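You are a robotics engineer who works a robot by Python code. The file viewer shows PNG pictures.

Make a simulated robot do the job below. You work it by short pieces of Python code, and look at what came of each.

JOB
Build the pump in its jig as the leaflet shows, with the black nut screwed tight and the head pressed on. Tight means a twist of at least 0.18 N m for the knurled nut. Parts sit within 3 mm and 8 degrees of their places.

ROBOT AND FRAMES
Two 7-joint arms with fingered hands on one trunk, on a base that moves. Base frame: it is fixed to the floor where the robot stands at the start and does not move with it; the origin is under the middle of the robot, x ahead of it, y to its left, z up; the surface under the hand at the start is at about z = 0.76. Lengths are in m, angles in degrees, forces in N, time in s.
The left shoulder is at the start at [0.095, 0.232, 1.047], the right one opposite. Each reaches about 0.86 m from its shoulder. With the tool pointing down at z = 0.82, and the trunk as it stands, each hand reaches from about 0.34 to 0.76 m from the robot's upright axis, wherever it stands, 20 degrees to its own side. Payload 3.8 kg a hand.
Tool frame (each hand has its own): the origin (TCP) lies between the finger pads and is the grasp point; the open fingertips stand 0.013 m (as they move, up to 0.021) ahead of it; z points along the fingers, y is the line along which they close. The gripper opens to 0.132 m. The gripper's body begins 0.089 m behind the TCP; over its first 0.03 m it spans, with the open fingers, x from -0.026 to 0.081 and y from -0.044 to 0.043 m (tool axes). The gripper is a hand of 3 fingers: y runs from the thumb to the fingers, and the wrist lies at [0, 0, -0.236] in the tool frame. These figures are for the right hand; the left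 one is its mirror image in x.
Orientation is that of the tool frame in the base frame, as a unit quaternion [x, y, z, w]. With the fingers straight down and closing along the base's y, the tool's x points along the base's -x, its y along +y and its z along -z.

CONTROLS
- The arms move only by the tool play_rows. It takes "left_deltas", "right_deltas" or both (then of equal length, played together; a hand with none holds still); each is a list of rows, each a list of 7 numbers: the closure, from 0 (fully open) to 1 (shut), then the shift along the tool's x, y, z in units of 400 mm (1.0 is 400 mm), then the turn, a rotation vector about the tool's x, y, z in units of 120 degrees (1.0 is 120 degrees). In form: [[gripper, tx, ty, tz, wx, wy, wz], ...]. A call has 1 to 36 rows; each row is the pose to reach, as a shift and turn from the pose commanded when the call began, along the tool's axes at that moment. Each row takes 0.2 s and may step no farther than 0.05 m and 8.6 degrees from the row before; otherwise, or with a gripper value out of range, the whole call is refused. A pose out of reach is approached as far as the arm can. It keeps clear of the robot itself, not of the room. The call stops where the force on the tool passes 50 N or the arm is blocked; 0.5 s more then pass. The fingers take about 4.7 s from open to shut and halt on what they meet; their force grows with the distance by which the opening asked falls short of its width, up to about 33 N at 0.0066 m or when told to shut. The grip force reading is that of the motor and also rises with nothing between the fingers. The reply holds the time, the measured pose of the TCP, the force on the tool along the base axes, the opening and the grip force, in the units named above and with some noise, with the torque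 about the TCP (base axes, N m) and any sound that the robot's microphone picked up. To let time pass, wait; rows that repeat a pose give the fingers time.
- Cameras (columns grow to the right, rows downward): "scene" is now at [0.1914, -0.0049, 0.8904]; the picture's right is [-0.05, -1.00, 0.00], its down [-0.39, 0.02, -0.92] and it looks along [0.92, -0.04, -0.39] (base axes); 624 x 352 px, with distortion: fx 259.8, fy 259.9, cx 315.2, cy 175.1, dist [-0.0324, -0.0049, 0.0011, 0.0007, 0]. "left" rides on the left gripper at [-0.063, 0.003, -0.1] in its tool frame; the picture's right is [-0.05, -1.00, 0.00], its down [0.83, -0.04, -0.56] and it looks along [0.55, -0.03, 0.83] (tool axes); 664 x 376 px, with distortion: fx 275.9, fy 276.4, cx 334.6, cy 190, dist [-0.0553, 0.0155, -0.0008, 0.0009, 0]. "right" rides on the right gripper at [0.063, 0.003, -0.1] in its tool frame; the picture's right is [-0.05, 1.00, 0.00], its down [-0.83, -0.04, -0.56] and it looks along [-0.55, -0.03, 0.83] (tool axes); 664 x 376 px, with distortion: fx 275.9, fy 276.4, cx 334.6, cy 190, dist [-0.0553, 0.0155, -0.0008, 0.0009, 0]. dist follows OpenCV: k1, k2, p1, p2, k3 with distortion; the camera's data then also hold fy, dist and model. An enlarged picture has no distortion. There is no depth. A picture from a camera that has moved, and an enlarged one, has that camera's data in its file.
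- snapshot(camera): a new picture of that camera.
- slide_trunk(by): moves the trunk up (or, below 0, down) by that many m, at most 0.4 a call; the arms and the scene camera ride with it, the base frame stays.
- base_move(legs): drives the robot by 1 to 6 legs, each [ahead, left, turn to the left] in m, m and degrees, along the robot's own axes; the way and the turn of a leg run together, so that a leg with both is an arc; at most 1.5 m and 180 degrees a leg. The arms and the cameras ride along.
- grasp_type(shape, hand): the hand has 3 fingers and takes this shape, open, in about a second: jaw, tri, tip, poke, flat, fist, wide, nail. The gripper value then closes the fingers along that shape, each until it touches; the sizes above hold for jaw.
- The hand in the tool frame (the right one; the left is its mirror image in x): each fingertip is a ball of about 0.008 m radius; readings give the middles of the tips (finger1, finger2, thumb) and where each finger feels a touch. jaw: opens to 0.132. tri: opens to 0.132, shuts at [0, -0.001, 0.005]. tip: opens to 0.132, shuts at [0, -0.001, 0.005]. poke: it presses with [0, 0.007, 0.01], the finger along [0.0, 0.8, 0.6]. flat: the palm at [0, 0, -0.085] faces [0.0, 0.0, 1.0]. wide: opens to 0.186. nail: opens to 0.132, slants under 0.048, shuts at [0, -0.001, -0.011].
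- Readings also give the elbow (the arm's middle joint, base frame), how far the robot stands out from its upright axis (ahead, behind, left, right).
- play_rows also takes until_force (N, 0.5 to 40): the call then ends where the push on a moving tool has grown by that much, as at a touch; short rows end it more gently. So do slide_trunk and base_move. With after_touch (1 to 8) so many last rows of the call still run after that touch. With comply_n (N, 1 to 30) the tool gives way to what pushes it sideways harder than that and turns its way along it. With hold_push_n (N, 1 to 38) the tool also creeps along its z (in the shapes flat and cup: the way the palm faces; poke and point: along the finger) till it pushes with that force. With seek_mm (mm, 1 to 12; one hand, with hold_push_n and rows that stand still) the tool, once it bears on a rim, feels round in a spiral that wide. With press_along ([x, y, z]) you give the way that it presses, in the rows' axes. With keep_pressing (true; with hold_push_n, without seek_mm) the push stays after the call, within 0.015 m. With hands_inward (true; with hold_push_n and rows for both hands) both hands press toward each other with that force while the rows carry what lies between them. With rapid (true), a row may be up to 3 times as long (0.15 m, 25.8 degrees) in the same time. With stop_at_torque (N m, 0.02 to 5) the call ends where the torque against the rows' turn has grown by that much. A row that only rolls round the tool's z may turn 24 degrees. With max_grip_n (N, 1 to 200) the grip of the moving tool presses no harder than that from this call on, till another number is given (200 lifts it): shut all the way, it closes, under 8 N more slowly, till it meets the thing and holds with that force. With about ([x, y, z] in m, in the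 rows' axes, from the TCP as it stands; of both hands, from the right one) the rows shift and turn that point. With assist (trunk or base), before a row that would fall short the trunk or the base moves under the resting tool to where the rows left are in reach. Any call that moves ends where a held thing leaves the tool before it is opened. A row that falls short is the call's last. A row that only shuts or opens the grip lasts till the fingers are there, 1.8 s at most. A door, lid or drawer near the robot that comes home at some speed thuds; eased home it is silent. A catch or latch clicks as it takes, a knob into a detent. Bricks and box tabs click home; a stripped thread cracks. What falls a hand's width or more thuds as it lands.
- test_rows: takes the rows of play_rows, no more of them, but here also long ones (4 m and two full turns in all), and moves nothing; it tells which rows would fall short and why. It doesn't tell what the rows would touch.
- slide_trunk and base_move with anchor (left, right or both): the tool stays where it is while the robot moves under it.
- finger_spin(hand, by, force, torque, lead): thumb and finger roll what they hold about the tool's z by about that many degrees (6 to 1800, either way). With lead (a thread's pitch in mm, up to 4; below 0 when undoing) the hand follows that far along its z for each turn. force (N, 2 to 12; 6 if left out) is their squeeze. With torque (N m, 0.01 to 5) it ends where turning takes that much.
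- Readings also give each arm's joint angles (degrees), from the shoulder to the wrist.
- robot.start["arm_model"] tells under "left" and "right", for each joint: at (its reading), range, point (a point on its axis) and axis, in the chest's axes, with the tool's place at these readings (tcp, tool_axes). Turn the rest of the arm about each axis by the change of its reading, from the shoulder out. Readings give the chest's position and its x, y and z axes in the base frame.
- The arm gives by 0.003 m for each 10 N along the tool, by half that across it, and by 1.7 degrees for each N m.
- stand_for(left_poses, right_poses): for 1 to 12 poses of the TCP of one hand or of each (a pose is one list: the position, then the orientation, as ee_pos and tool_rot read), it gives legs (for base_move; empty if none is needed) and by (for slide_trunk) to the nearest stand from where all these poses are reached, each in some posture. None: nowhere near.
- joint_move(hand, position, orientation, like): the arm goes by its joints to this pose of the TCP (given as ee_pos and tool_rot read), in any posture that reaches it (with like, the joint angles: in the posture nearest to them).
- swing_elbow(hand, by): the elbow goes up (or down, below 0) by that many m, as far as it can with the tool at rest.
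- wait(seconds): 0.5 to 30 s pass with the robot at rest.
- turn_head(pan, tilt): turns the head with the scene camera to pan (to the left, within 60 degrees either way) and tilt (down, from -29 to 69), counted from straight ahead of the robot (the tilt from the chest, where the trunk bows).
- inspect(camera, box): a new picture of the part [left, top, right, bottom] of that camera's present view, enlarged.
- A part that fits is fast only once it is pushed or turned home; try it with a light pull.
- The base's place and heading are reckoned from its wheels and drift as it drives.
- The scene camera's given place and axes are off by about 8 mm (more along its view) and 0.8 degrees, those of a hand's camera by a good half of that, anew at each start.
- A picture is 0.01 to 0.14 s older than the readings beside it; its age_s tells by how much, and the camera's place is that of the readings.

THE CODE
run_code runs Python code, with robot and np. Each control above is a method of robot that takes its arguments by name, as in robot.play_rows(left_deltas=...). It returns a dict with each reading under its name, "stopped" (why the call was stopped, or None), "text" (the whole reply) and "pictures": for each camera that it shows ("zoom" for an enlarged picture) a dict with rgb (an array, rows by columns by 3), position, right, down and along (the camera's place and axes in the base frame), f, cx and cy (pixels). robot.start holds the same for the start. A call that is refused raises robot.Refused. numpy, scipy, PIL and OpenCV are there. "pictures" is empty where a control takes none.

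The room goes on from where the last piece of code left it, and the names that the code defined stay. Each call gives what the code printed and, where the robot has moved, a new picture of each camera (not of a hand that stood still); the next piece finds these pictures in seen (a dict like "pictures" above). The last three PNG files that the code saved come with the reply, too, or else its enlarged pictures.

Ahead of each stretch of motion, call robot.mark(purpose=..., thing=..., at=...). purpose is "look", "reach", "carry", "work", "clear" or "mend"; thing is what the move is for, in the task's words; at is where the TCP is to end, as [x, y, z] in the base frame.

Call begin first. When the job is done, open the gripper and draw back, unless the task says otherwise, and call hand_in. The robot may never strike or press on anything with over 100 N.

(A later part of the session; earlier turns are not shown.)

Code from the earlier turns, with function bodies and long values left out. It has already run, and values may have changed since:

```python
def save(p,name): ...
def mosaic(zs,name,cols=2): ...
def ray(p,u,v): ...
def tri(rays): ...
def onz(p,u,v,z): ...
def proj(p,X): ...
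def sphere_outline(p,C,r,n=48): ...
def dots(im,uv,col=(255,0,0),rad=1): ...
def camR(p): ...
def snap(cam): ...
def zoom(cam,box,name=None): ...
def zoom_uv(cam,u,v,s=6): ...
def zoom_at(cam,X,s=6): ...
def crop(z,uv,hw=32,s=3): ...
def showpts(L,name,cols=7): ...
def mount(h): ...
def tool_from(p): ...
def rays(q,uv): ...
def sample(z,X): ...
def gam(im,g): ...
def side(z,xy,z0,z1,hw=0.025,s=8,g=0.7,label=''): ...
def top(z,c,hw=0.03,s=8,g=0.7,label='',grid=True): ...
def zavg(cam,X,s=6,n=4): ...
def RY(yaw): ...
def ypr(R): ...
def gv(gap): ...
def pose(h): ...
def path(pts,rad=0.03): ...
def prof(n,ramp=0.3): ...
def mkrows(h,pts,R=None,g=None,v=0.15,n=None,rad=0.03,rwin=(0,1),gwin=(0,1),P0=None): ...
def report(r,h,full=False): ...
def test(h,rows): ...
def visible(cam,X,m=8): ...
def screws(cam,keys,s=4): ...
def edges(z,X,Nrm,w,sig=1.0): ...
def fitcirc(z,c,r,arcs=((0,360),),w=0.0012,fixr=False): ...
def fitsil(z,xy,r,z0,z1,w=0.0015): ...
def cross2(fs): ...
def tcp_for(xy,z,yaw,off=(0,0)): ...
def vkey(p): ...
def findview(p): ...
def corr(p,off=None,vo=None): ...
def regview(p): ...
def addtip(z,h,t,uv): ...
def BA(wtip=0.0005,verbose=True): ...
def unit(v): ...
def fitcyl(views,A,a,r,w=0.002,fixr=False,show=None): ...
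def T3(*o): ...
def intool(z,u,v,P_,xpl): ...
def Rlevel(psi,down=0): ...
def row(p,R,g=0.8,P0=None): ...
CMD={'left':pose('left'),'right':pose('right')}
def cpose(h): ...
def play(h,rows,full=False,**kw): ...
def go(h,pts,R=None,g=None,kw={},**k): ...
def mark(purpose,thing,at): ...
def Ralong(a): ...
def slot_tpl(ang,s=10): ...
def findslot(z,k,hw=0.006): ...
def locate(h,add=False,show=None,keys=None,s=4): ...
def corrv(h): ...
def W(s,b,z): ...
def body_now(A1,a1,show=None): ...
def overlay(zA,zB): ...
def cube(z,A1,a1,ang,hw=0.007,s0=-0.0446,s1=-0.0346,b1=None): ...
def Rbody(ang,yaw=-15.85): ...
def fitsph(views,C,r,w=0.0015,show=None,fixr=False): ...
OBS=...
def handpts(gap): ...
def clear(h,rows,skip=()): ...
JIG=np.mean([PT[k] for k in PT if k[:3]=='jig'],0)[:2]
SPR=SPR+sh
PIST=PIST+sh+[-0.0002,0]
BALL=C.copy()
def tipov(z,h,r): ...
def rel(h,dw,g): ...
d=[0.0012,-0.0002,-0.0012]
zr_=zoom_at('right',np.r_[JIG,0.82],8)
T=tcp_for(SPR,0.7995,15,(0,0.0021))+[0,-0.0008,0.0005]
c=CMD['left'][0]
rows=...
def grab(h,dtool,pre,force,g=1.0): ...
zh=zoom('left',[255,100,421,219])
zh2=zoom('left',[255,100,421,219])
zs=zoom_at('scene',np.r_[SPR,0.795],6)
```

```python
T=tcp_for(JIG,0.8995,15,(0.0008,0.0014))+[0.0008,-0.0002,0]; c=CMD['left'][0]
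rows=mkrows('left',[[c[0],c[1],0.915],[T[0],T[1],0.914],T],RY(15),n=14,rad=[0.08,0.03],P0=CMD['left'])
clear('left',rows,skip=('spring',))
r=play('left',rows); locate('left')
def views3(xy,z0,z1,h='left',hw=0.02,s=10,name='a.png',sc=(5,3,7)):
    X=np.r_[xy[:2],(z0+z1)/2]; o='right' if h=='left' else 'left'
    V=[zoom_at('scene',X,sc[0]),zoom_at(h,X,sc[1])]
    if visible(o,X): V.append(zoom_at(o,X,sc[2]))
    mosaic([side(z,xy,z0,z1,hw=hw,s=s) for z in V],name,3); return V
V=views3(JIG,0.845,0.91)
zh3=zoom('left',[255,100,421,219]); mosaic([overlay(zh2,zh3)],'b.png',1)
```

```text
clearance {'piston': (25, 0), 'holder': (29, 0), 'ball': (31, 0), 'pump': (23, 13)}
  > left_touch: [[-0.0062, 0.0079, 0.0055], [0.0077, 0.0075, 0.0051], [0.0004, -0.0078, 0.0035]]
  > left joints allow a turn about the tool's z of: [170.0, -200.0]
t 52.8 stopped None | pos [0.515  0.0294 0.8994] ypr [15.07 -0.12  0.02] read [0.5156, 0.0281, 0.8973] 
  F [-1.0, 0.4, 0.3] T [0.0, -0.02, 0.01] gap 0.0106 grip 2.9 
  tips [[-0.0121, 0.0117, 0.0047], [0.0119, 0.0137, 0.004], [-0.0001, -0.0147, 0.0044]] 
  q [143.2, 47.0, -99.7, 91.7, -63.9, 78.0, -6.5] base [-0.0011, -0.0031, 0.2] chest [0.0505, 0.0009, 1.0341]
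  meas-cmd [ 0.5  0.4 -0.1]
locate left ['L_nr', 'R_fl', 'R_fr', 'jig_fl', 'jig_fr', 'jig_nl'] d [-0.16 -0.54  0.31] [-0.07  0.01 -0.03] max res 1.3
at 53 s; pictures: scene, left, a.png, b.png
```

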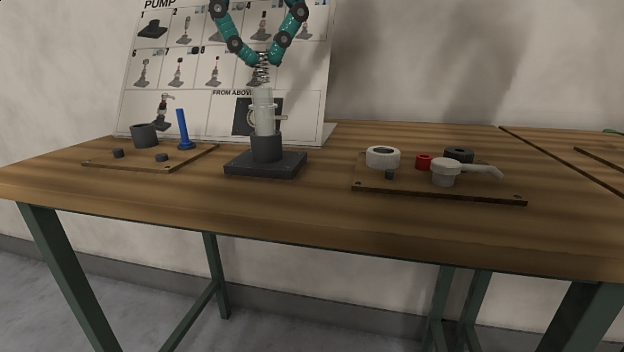

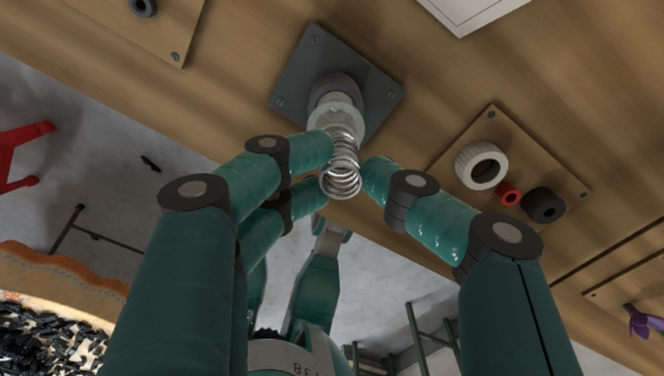

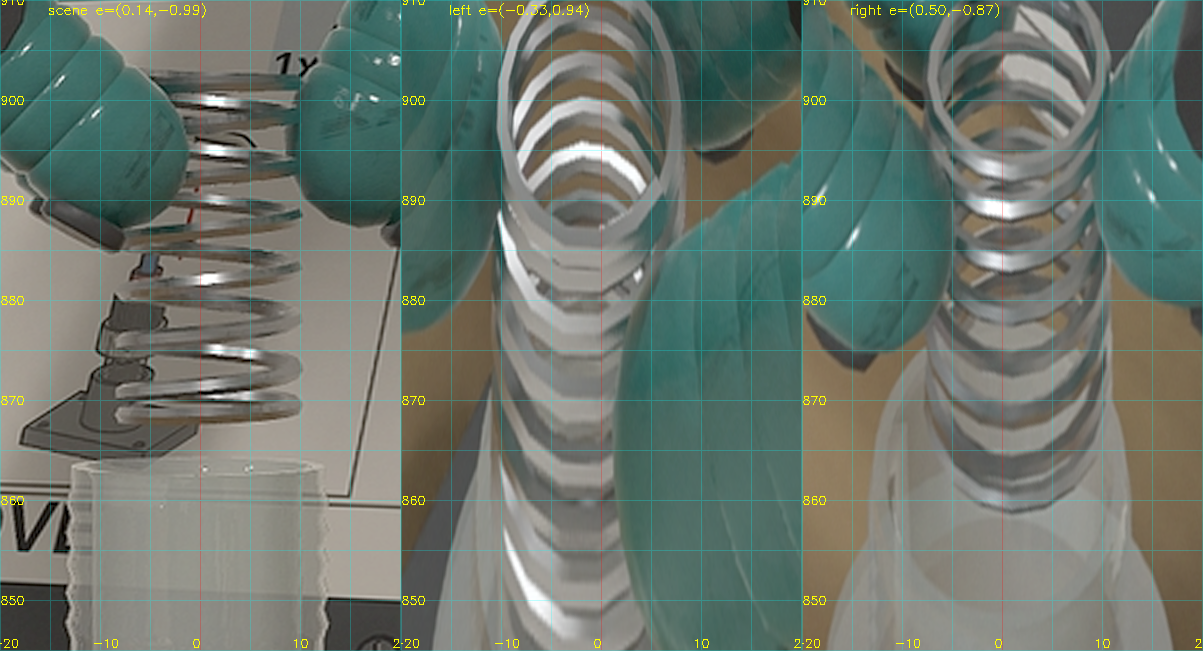

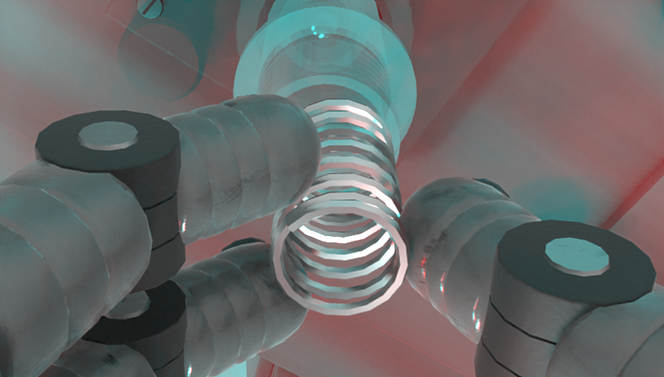

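```python
c=CMD['left'][0]; d=np.array([-0.0015,0.0007,0])
r=go('left',[c+d+[0,0,-0.0015],c+d+[0,0,-0.0185]],n=7,rad=0.001,kw=dict(until_force=2.5))
locate('left'); V=views3(JIG,0.835,0.89)
```

```text
> left_touch: [[-0.0058, 0.008, 0.0055], [0.0081, 0.0061, 0.0052], [0.0007, -0.0078, 0.0038]]
  > left joints allow a turn about the tool's z of: [170.0, -200.0]
t 54.5 stopped None | pos [0.5121 0.0305 0.8819] ypr [14.95 -0.05 -0.12] read [0.5128, 0.0294, 0.8807] 
  F [-0.6, 0.8, 0.2] T [0.01, -0.02, -0.02] gap 0.0106 grip 3.0 
  tips [[-0.0121, 0.0117, 0.0047], [0.0119, 0.0137, 0.004], [-0.0001, -0.0147, 0.0044]] 
  q [141.7, 47.2, -100.3, 93.4, -65.5, 76.1, -5.3] base [-0.0011, -0.0031, 0.2] chest [0.0505, 0.0009, 1.0341]
  meas-cmd [-0.9  0.8  0.9]
locate left ['L_nr', 'R_fl', 'R_fr', 'jig_fl', 'jig_fr', 'jig_nl'] d [ 0.06 -0.05 -0.69] [ 0.04 -0.08  0.06] max res 1.4
at 55 s; pictures: scene, left, a.png
```

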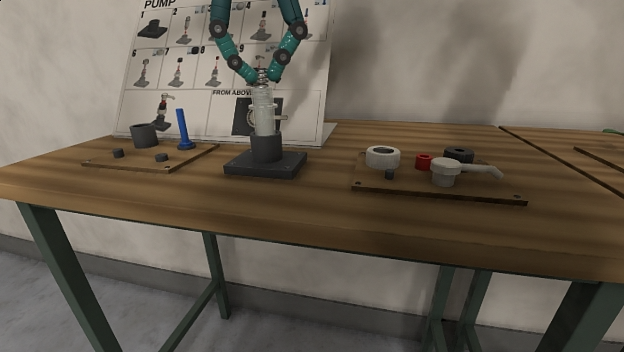

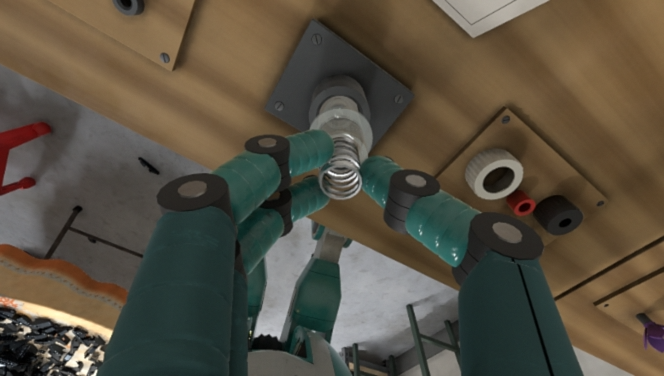

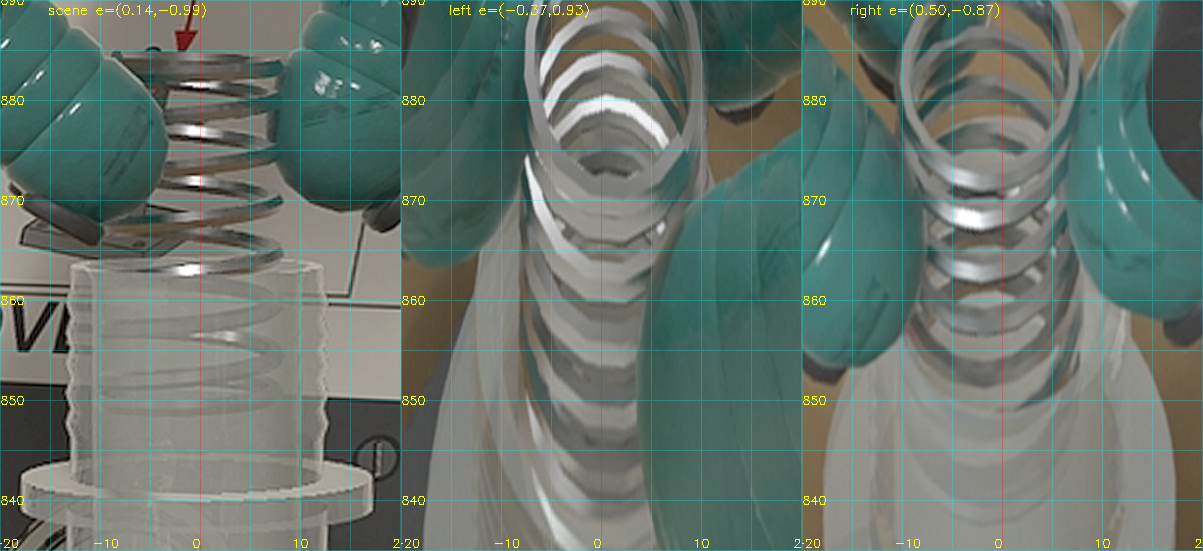

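```python
mark('clear','spring',CMD['left'][0])
r=play('left',[[gv(0.022),0,0,0,0,0,0]])
V=views3(JIG,0.795,0.87,s=8,sc=(4,2.5,6))
```

```text
> left_mean force: [0.02, 0.06, -0.07]
  > right_mean force: [0.08, -0.16, 0.07]
  > left joints allow a turn about the tool's z of: [170.0, -200.0]
t 55.6 stopped None | pos [0.5121 0.0304 0.8823] ypr [14.94 -0.08 -0.12] read [0.5128, 0.0292, 0.8811] 
  F [0.4, -0.6, 0.5] T [0.0, -0.01, -0.01] gap 0.0213 grip 0.1 
  tips [[-0.0127, 0.0179, 0.0051], [0.0117, 0.0185, 0.006], [-0.0002, -0.0205, 0.0039]] 
  q [141.7, 47.2, -100.3, 93.4, -65.5, 76.1, -5.3] base [-0.0011, -0.0031, 0.2] chest [0.0505, 0.0009, 1.0341]
  meas-cmd [-1.   0.7  1.3]
at 56 s; pictures: scene, left, a.png
```

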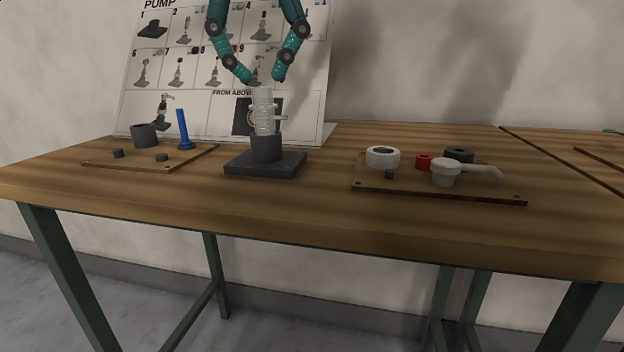

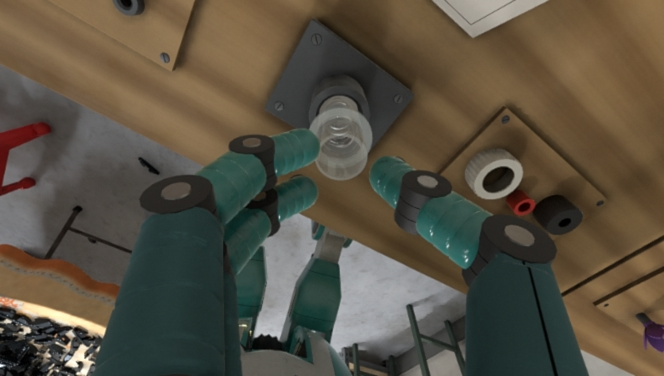

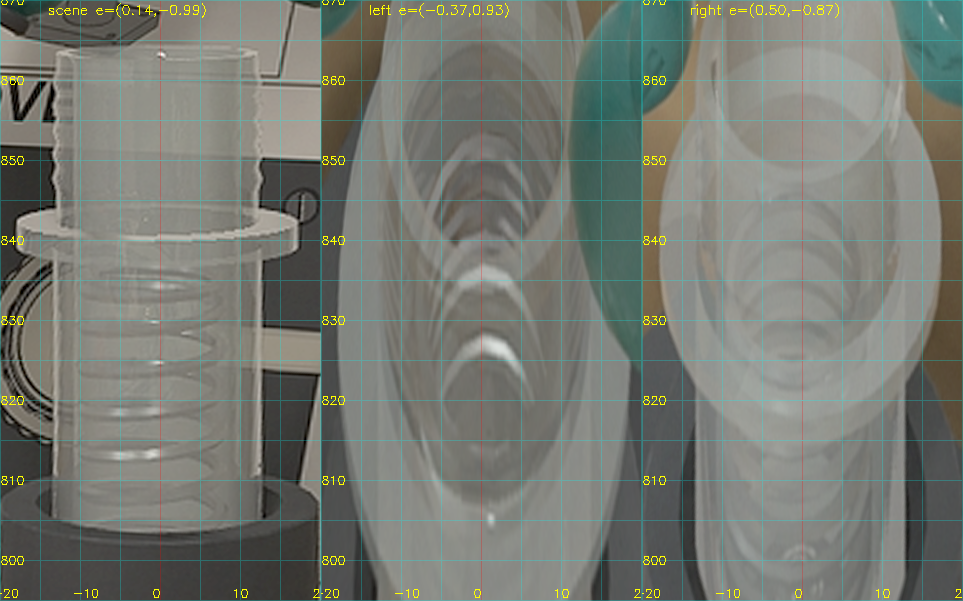

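```python
OBS.pop('spring')
T=tcp_for(PIST,0.8235,15,(0,0.0033))+[0.0003,-0.0012,0.0003]; c=CMD['left'][0]
rows=mkrows('left',[c+[0.004,0.008,0.01],T+[0,0,0.055],T],RY(15),gv(0.022),n=11,rad=[0.012,0.035],P0=CMD['left'])
if clear('left',rows,skip=('pump',))>0.002:
    mark('reach','blue piston',T)
    r=play('left',rows); locate('left'); p,R=cpose('left')
    zs=zoom_at('scene',np.r_[PIST,0.805],5); zh=zoom('left',[255,100,421,219])
    f=fitsil(zs,PIST,0.00525,0.785,0.81); print(f); cc=fitcirc(zh,np.r_[PIST,0.8283],0.00528,arcs=((110,280),)); print(cc)
    print('rod in tool',R.T@(np.r_[PIST,0.829]-p)*1000,R.T@(cc[0]-p)*1000)
    mosaic([side(zs,PIST,0.76,0.84,hw=0.03,s=6),tipov(zh,'left',r)],'a.png')
```

```text
clearance {'piston': (5, 9), 'holder': (35, 10)}
  > left joints allow a turn about the tool's z of: [140.0, -210.0]
t 58.3 stopped None | pos [0.592  0.1651 0.8237] ypr [14.97 -0.02  0.36] read [0.5922, 0.1651, 0.8229] 
  F [0.5, 1.3, 0.5] T [-0.01, 0.01, -0.01] gap 0.0214 grip 0.1 
  tips [[-0.0124, 0.0193, 0.0053], [0.0117, 0.0185, 0.006], [-0.0002, -0.0205, 0.0039]] 
  q [131.6, 57.9, -103.3, 83.9, -70.6, 74.7, -26.3] base [-0.0011, -0.0031, 0.2] chest [0.0487, -0.0003, 1.0331]
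  meas-cmd [-0.5  0.8 -0.1]
locate left ['L_fr', 'L_nl', 'L_nr', 'R_fl', 'jig_nl'] d [0.03 0.39 0.15] [-0.09  0.    0.05] max res 1.1
(array([0.5914, 0.1685]), 0.00524, 0.12, array([ 0.411 , -0.9117]))
(array([0.5912, 0.1686, 0.8283]), 0.00524, 0.01)
rod in tool [-0.1447  3.3236 -5.1764] [-0.0562  3.2081 -4.477 ]
at 58 s; pictures: scene, left, a.png
```

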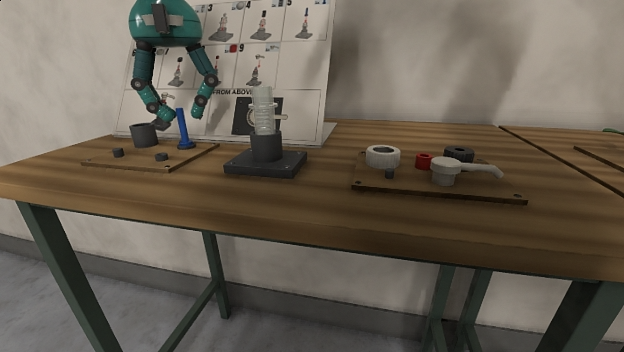

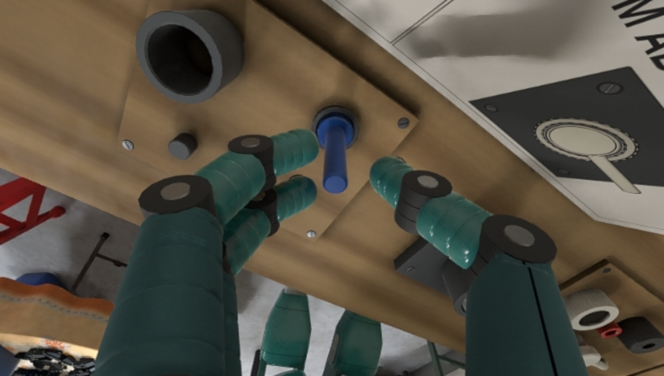

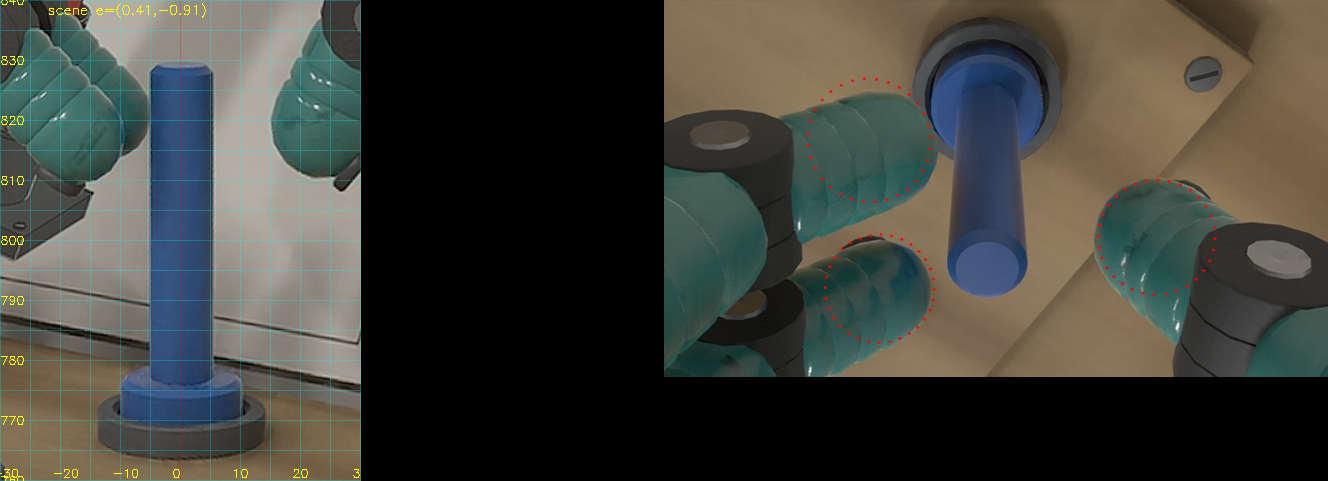

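```python
r=play('left',[[1.,0,0,0,0,0,0]]*2,max_grip_n=2)
zs=zoom_at('scene',np.r_[PIST,0.805],5); zh2=zoom('left',[255,100,421,219]); print(fitsil(zs,PIST,0.00525,0.785,0.805))
mosaic([side(zs,PIST,0.76,0.84,hw=0.03,s=6),tipov(zh2,'left',r)],'a.png')
```

```text
> left_mean force: [-0.16, 0.07, 0.12]
  > left_touch: [[-0.0051, 0.0048, 0.0046], [0.0053, 0.0045, 0.0069], [0.0001, -0.003, 0.0036]]
  > right_mean force: [-0.17, 0.25, -0.18]
  > left joints allow a turn about the tool's z of: [140.0, -210.0]
t 59.6 stopped None | pos [0.5923 0.1652 0.8238] ypr [14.99 -0.06  0.34] read [0.5924, 0.1652, 0.823] 
  F [0.3, -0.8, 0.3] T [0.0, 0.01, 0.01] gap 0.0 grip 2.1 
  tips [[-0.0124, 0.0079, 0.0042], [0.0117, 0.0062, 0.0055], [-0.0003, -0.0094, 0.0037]] 
  q [131.6, 57.9, -103.3, 83.9, -70.6, 74.7, -26.3] base [-0.0011, -0.0031, 0.2] chest [0.0487, -0.0003, 1.0331]
  meas-cmd [-0.2  0.9  0. ]
(array([0.5915, 0.1683]), 0.00523, -0.44, array([ 0.411 , -0.9117]))
at 60 s; pictures: scene, left, a.png
```

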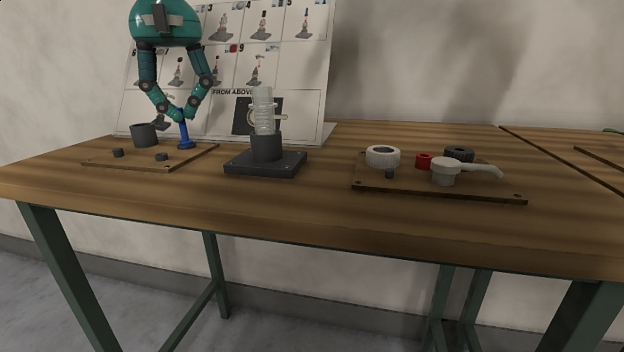

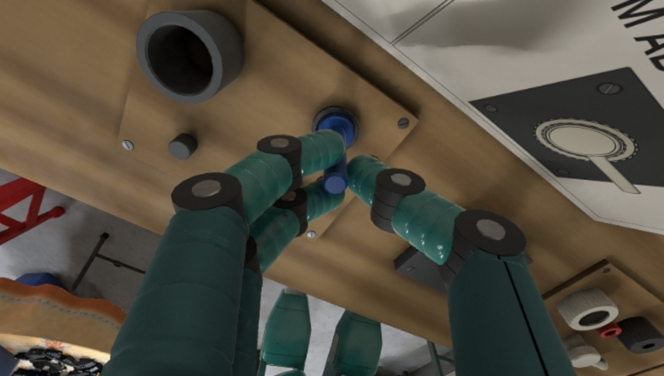

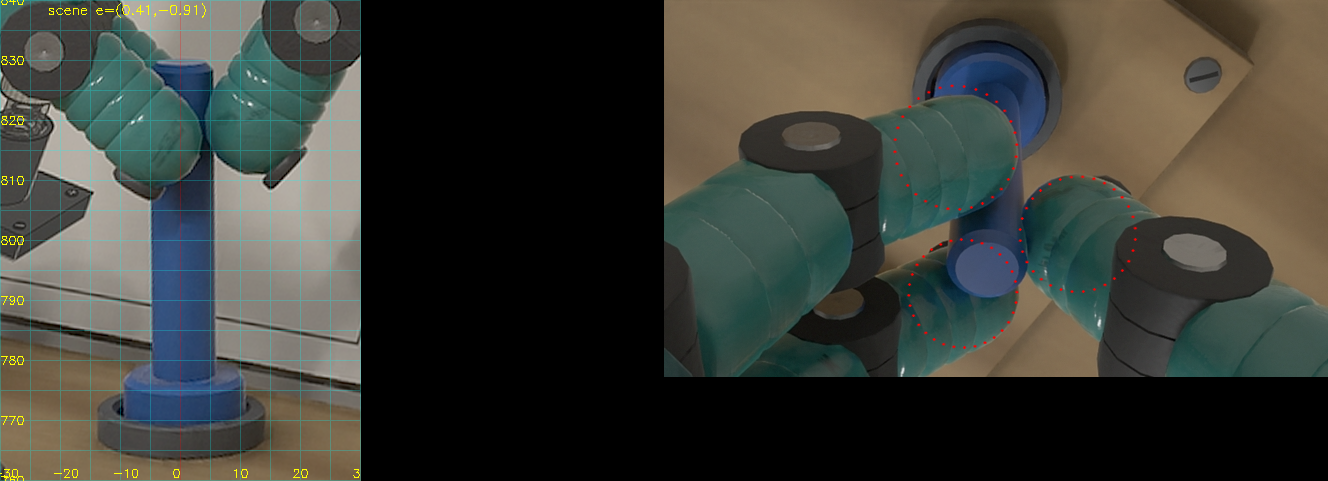

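```python
mark('carry','blue piston',np.r_[JIG,0.8925])
r=go('left',[CMD['left'][0]+[0,0,0.004]],n=4)
zs=zoom_at('scene',np.r_[PIST,0.805],5); zh3=zoom('left',[255,100,421,219]); print(fitsil(zs,PIST,0.00525,0.79,0.81,w=0.0025))
mosaic([side(zs,PIST,0.76,0.84,hw=0.03,s=6),overlay(zh2,zh3)],'a.png')
```

```text
> left_touch: [[-0.0056, 0.0049, 0.0052], [0.0051, 0.0039, 0.0052], [0.0001, -0.002, 0.0036]]
  > left joints allow a turn about the tool's z of: [140.0, -210.0]
t 60.5 stopped None | pos [0.5916 0.1676 0.8272] ypr [15.02 -0.08  0.33] read [0.593, 0.1659, 0.8254] 
  F [-0.1, 0.1, 1.5] T [0.01, -0.05, -0.01] gap 0.0 grip 2.4 
  tips [[-0.0124, 0.0079, 0.0042], [0.0116, 0.0048, 0.0056], [-0.0003, -0.0094, 0.0037]] 
  q [131.9, 58.1, -103.2, 83.9, -70.4, 75.1, -26.5] base [-0.0011, -0.0031, 0.2] chest [0.0487, -0.0003, 1.0331]
  meas-cmd [-0.8  3.3 -0.6]
(array([0.5912, 0.169 ]), 0.00522, -0.66, array([ 0.411 , -0.9117]))
at 61 s; pictures: scene, left, a.png
```

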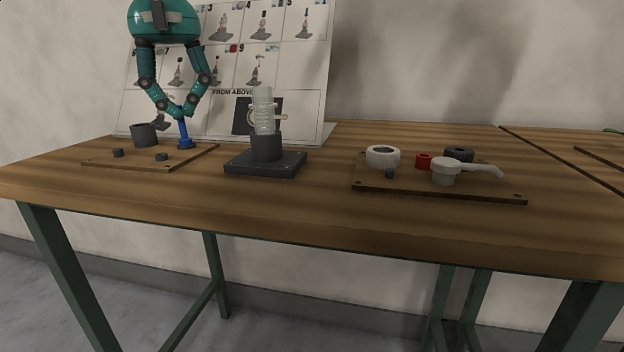

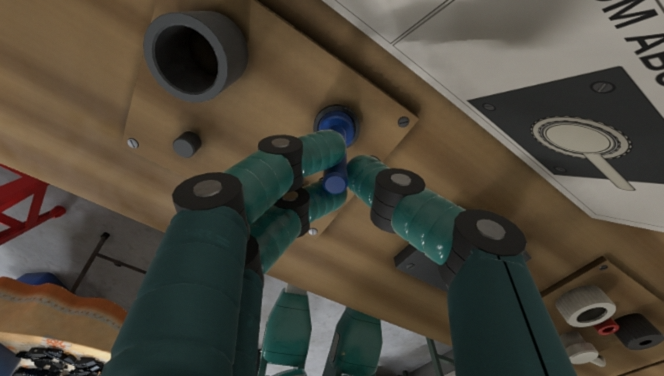

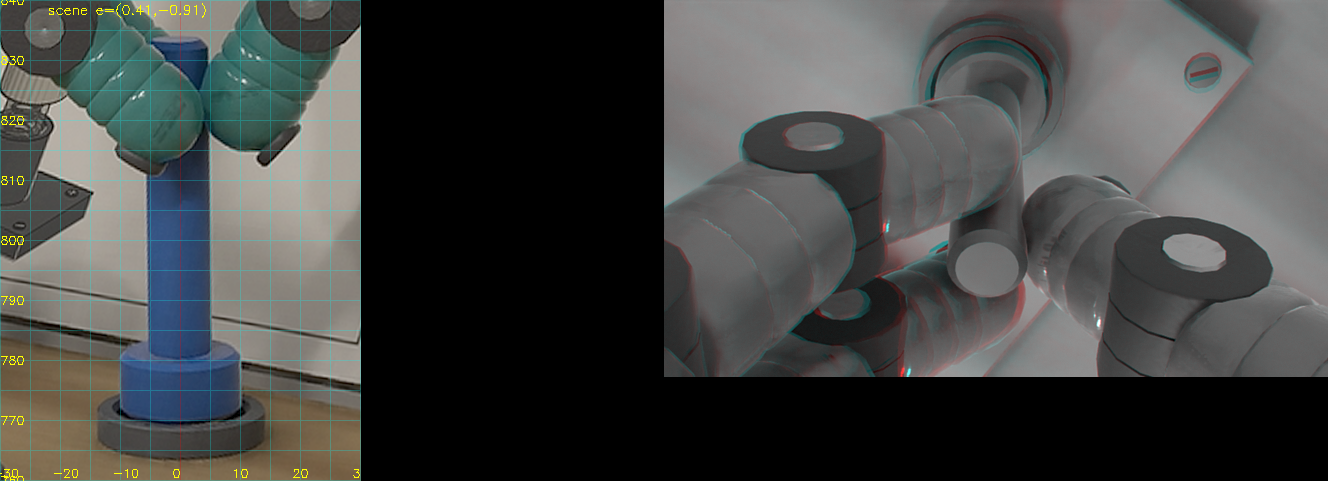

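```python
r=robot.wait(seconds=3); report(r,'left')
zs=zoom_at('scene',np.r_[PIST,0.805],5); zh4=zoom('left',[255,100,421,219]); print(fitsil(zs,PIST,0.00525,0.79,0.81,w=0.0025))
mosaic([side(zs,PIST,0.76,0.84,hw=0.03,s=6),overlay(zh3,zh4)],'a.png')
```

```text
> left_mean force: [-0.02, -0.05, -0.25]
  > left_touch: [[-0.0048, 0.0059, 0.0056], [0.0055, 0.0037, 0.0055], [0.0004, -0.0026, 0.0038]]
  > right_mean force: [0.05, -0.1, 0.2]
t 63.5 stopped None | pos [0.5924 0.1645 0.8274] ypr [15.01 -0.09  0.3 ] read [0.5924, 0.1655, 0.8272] 
  F [0.9, -0.1, 0.3] T [-0.01, -0.01, 0.02] gap 0.0 grip 2.2 
  tips [[-0.0124, 0.0079, 0.0042], [0.0116, 0.0048, 0.0056], [-0.0003, -0.0094, 0.0037]] 
  q [131.9, 58.0, -103.1, 83.9, -70.4, 75.1, -26.4] base [-0.0011, -0.0031, 0.2] chest [0.0487, -0.0003, 1.0331]
(array([0.5915, 0.1683]), 0.00523, -0.61, array([ 0.411 , -0.9117]))
at 64 s; pictures: scene, a.png
```

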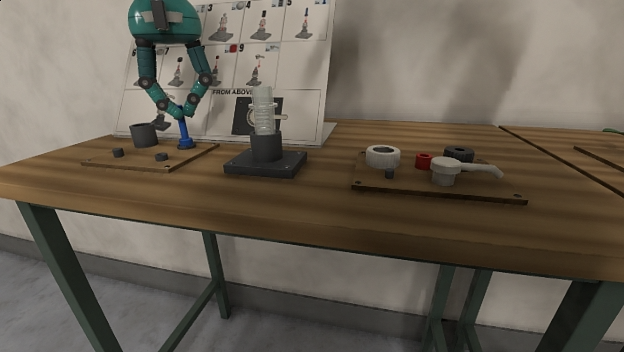

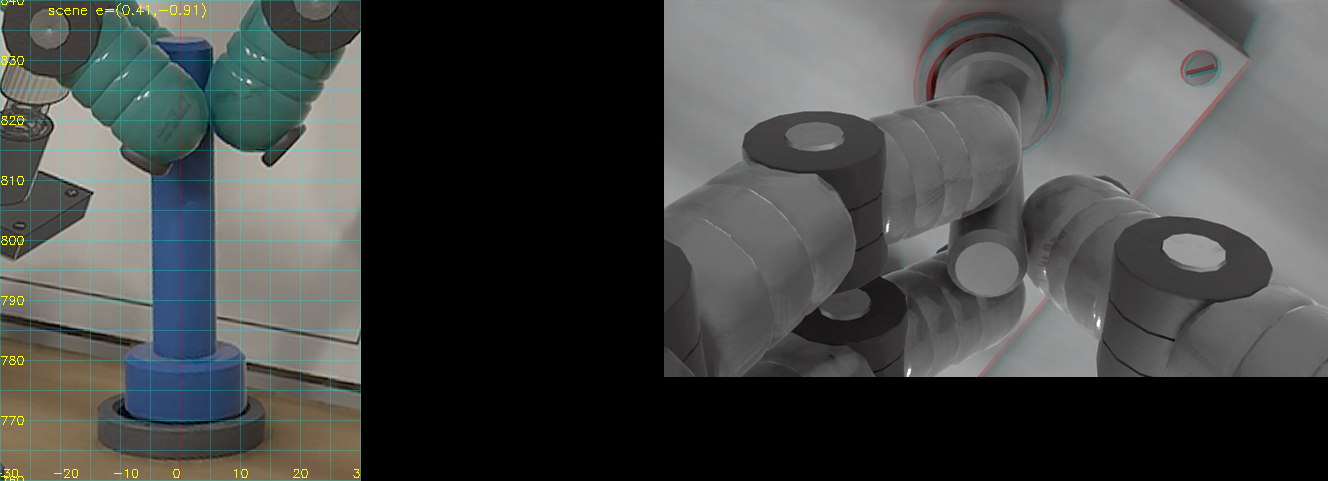

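```python
T=tcp_for(JIG,0.924,15,(0.0,0.0026))+[0.0002,-0.0002,0]; c=CMD['left'][0]
rows=mkrows('left',[[c[0],c[1],0.938],[T[0],T[1],0.938],T],RY(15),n=15,rad=[0.07,0.03],P0=CMD['left'])
r=play('left',rows); locate('left'); locate('right',keys=['jig_nl','jig_nr','jig_fr','R_fl','R_nl'],s=6)
V=views3(JIG,0.845,0.93,s=8,sc=(3.5,3,6))
def axis2(V,xy,r,z0,z1,w=0.003,idx=(0,2)):
    fs=[]
    for i in idx:
        f=fitsil(V[i],xy,r,z0,z1,w=w); fs.append(fitsil(V[i],f[0],r,z0,z1,w=0.0008))
    x,lean,res,rr=cross2(fs); print('axis off',((x-JIG)*1000).round(2),'lean',lean,'per view',[round(float((f[0]-JIG)@f[3]*1000),2) for f in fs],[f[2] for f in fs],res,rr); return x
axis2(V,JIG,0.00525,0.888,0.902); axis2(V,JIG,0.010,0.870,0.875); axis2(V,JIG,0.013,0.815,0.83,w=0.001)
p,R=cpose('left'); print((p+R@np.array([0,0.0026,0.0565])-np.r_[JIG,0])*1000)
```

```text
> left_touch: [[-0.0053, 0.0055, 0.0052], [0.0048, 0.0046, 0.0044], [0.0, -0.0027, 0.0047]]
  > left joints allow a turn about the tool's z of: [170.0, -200.0]
t 66.8 stopped None | pos [0.5131 0.0255 0.9241] ypr [15.06 -0.06  0.32] read [0.5131, 0.025, 0.9232] 
  F [0.1, 0.8, -0.3] T [-0.01, 0.0, 0.0] gap 0.0 grip 2.0 
  tips [[-0.0124, 0.0079, 0.0042], [0.0116, 0.0048, 0.0056], [-0.0003, -0.0094, 0.0037]] 
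  q [145.2, 46.9, -98.4, 90.3, -62.3, 81.0, -6.8] base [-0.0011, -0.0031, 0.2] chest [0.0486, -0.0003, 1.0335]
  meas-cmd [-0.4 -2.1  0.1]
locate left ['L_nr', 'R_fl', 'R_fr', 'jig_fl', 'jig_fr', 'jig_nl'] d [-0.42  0.66 -0.27] [-0.03  0.01 -0.04] max res 0.4
locate right ['jig_nl', 'jig_nr', 'jig_fr', 'R_fl', 'R_nl'] d [-0.06  0.4  -0.27] [0.07 0.03 0.02] max res 0.8
axis off [ 0.09 -1.08] lean [3.69 1.18] per view [1.08, 0.98] [-0.68, 0.81] [-0.  0.] [0.00518, 0.00511]
numpy/_core/fromnumeric.py:3860: RuntimeWarning: Mean of empty slice.
  return _methods._mean(a, axis=axis, dtype=dtype,
numpy/_core/_methods.py:144: RuntimeWarning: invalid value encountered in scalar divide
  ret = ret.dtype.type(ret / rcount)
Traceback (most recent call last):
  File "code51", line 10, in <module>
    axis2(V,JIG,0.00525,0.888,0.902); axis2(V,JIG,0.010,0.870,0.875); axis2(V,JIG,0.013,0.815,0.83,w=0.001)
                                      ~~~~~^^^^^^^^^^^^^^^^^^^^^^^^^
  File "code51", line 8, in axis2
    f=fitsil(V[i],xy,r,z0,z1,w=w); fs.append(fitsil(V[i],f[0],r,z0,z1,w=0.0008))
                                             ~~~~~~^^^^^^^^^^^^^^^^^^^^^^^^^^^^
  File "code15", line 26, in fitsil
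    a=(Y-c)@e; s=least_squares(lambda x:(a-x[0]-x[1]*(Y[:,2]-zm))*1000,[np.median(a),0],loss='cauchy',f_scale=0.1,x_scale=[0.001,0.05]); res.append(s.x)
                 ~~~~~~~~~~~~~^^^^^^^^^^^^^^^^^^^^^^^^^^^^^^^^^^^^^^^^^^^^^^^^^^^^^^^^^^^^^^^^^^^^^^^^^^^^^^^^^^^^^^^^^^^^^^^^^^^^^^^^^
ValueError: Initial guess is outside of provided bounds
at 67 s; pictures: scene, left, a.png
```

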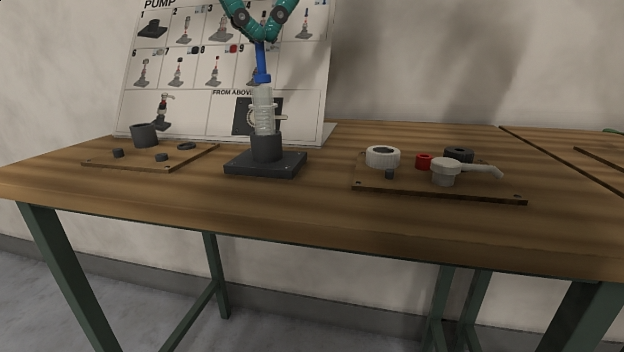

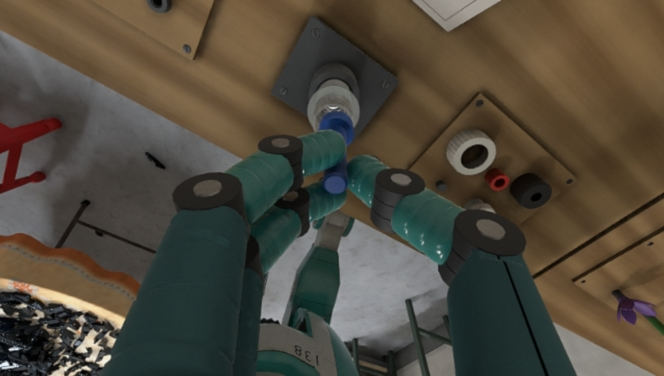

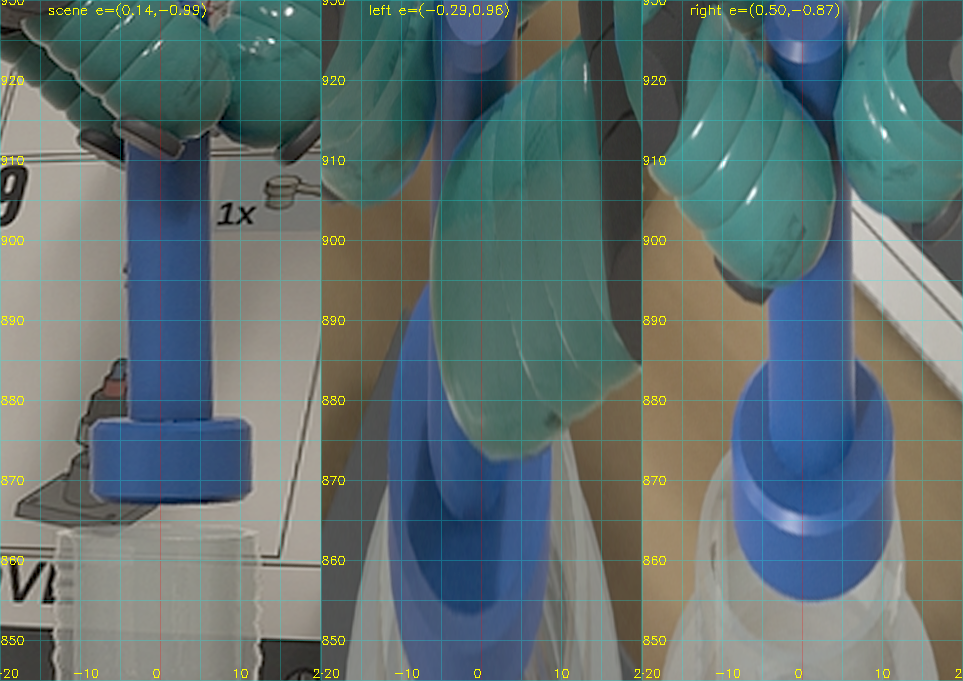

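```python
c=CMD['left'][0]
r=go('left',[c+[0,0.0011,-0.0028]],n=2)
V=views3(JIG,0.845,0.90,s=12,sc=(6,4,9))
axis2(V,JIG,0.010,0.8665,0.872); axis2(V,JIG,0.00525,0.878,0.888,w=0.002)
```

```text
> left_touch: [[-0.0056, 0.0052, 0.0058], [0.0038, 0.006, 0.0056], [-0.0002, -0.0022, 0.0039]]
  > left joints allow a turn about the tool's z of: [170.0, -200.0]
t 67.5 stopped None | pos [0.5126 0.0271 0.9222] ypr [15.07 -0.12  0.28] read [0.5134, 0.0274, 0.9205] 
  F [-0.7, 0.6, -0.5] T [-0.02, 0.0, 0.0] gap 0.0 grip 2.3 
  tips [[-0.0124, 0.0079, 0.0042], [0.0116, 0.0048, 0.0056], [-0.0003, -0.0094, 0.0037]] 
  q [145.0, 47.2, -98.5, 90.6, -62.5, 80.8, -6.9] base [-0.0011, -0.0031, 0.2] chest [0.0486, -0.0003, 1.0335]
  meas-cmd [-0.9 -1.6  1. ]
axis off [1.06 0.81] lean [9.88 2.36] per view [-0.65, -0.17] [-0.97, 2.89] [-0. -0.] [0.01014, 0.01008]
axis off [0.43 0.82] lean [-5.29 -0.99] per view [-0.76, -0.5] [0.25, -1.8] [-0. -0.] [0.00525, 0.0053]
at 68 s; pictures: scene, a.png
```

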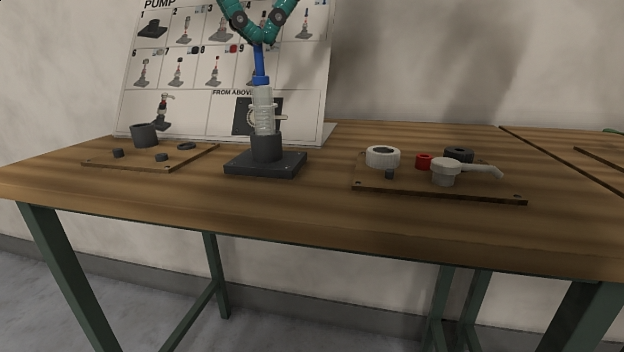

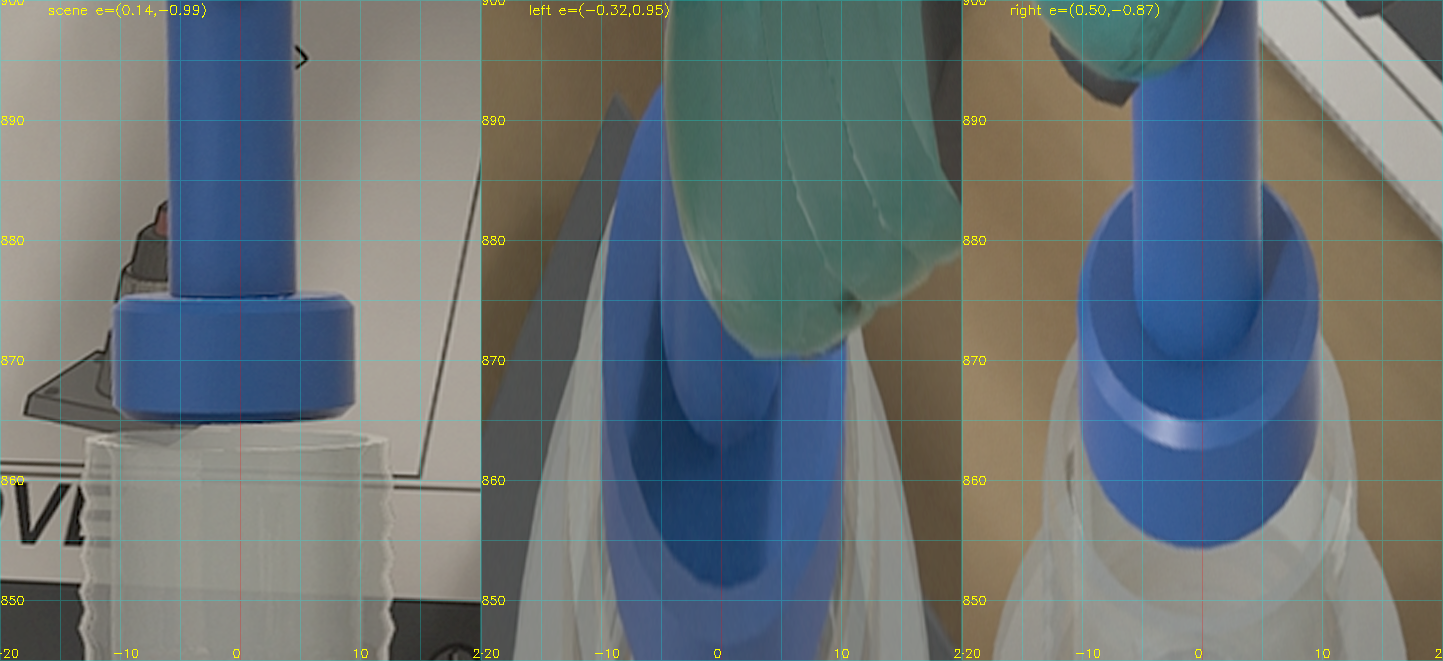

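```python
r=go('left',[CMD['left'][0]+[0,0,-0.007]],n=4,kw=dict(until_force=2.5))
V=views3(JIG,0.845,0.89,s=10,sc=(6,4,9))
zh5=zoom('left',[255,100,421,219]); mosaic([overlay(zh4,zh5)],'b.png',1)
```

```text
> left_touch: [[-0.0044, 0.0053, 0.0053], [0.0043, 0.0041, 0.0048], [-0.0003, -0.0013, 0.0036]]
  > left joints allow a turn about the tool's z of: [170.0, -200.0]
t 68.8 stopped None | pos [0.5129 0.0282 0.913 ] ypr [14.91 -0.08  0.35] read [0.5133, 0.0282, 0.9139] 
  F [0.7, 0.3, 0.3] T [0.01, -0.02, 0.02] gap 0.0 grip 1.7 
  tips [[-0.0124, 0.0079, 0.0042], [0.0116, 0.0048, 0.0056], [-0.0003, -0.0094, 0.0037]] 
  q [144.3, 47.2, -98.7, 91.2, -63.1, 80.0, -6.6] base [-0.0011, -0.0031, 0.2] chest [0.0486, -0.0003, 1.0335]
  meas-cmd [-0.6 -0.5 -1.2]
at 69 s; pictures: scene, left, a.png, b.png
```

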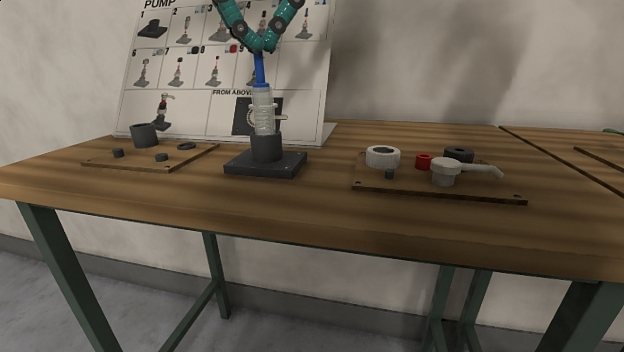

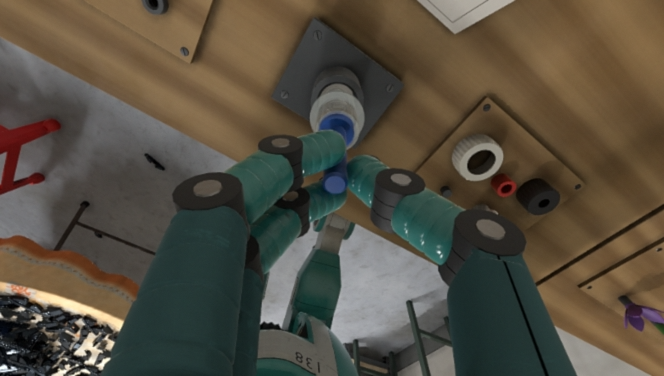

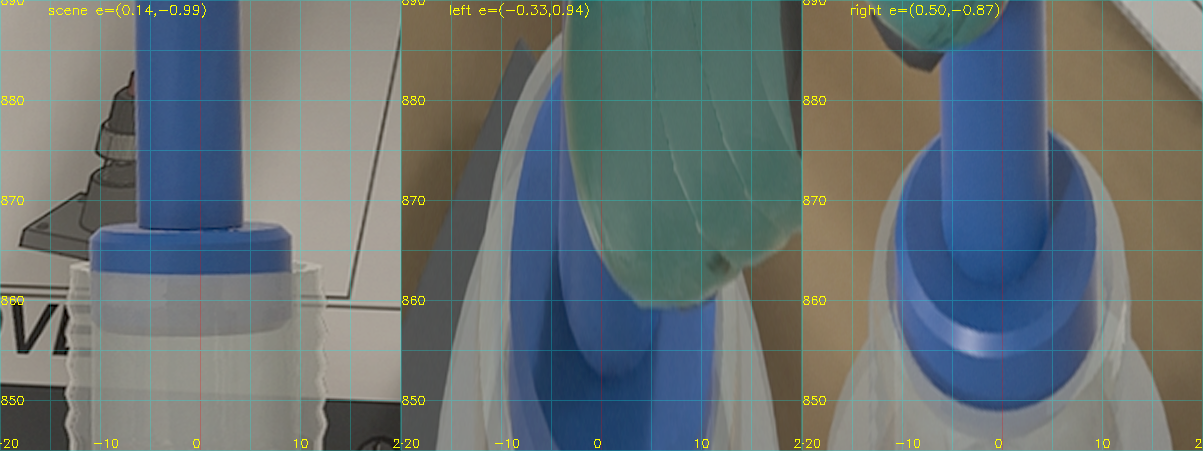

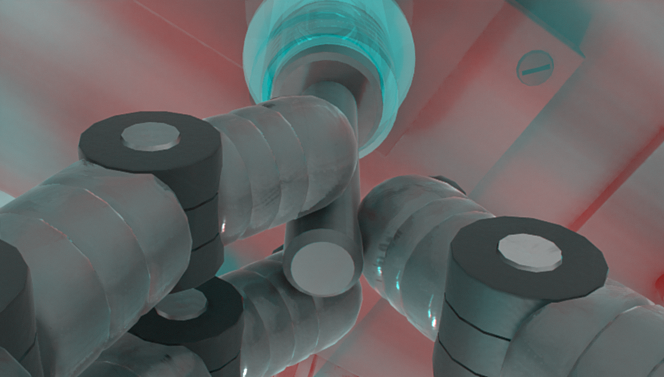

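```python
r=go('left',[CMD['left'][0]+[0,-0.0008,-0.0215]],n=6,kw=dict(until_force=2.5))
V0=zoom_at('scene',np.r_[JIG,0.86],3.5)
mark('clear','blue piston',CMD['left'][0])
r=play('left',[[gv(0.022),0,0,0,0,0,0]])
V=views3(JIG,0.81,0.905,s=7,sc=(3.5,2.5,6))
mosaic([side(V0,JIG,0.81,0.905,hw=0.02,s=7)],'b.png',1)
```

```text
> left_touch: [[-0.0051, 0.0052, 0.0053], [0.0044, 0.0049, 0.0049], [0.0005, -0.0019, 0.0039]]
  > left joints allow a turn about the tool's z of: [170.0, -200.0]
t 70.2 stopped None | pos [0.5117 0.0287 0.8916] ypr [15.01 -0.12  0.3 ] read [0.5128, 0.0273, 0.8921] 
  F [-0.5, 0.3, 0.8] T [-0.03, 0.01, 0.0] gap 0.0 grip 2.2 
  tips [[-0.0124, 0.0079, 0.0042], [0.0121, 0.0049, 0.0057], [-0.0003, -0.0094, 0.0037]] 
  q [143.5, 46.7, -100.8, 92.4, -63.9, 77.0, -6.0] base [-0.0011, -0.0031, 0.2] chest [0.0486, -0.0003, 1.0334]
  meas-cmd [-1.8  0.8 -1.1]
  > left_mean force: [-0.05, -0.01, -0.2]
  > right_mean force: [0.27, 0.14, 0.0]
  > left joints allow a turn about the tool's z of: [170.0, -200.0]
t 72.2 stopped None | pos [0.5117 0.0288 0.8915] ypr [15.01 -0.12  0.3 ] read [0.5128, 0.0276, 0.892] 
  F [-0.4, -0.2, 0.8] T [-0.02, 0.01, 0.03] gap 0.0226 grip 0.1 
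  tips [[-0.0118, 0.0201, 0.0056], [0.012, 0.0201, 0.005], [0.0001, -0.0199, 0.0043]] 
  q [143.4, 46.7, -100.8, 92.5, -63.9, 77.0, -6.0] base [-0.0011, -0.0031, 0.2] chest [0.0486, -0.0003, 1.0334]
  meas-cmd [-1.8  0.9 -1.2]
at 72 s; pictures: scene, left, a.png, b.png
```

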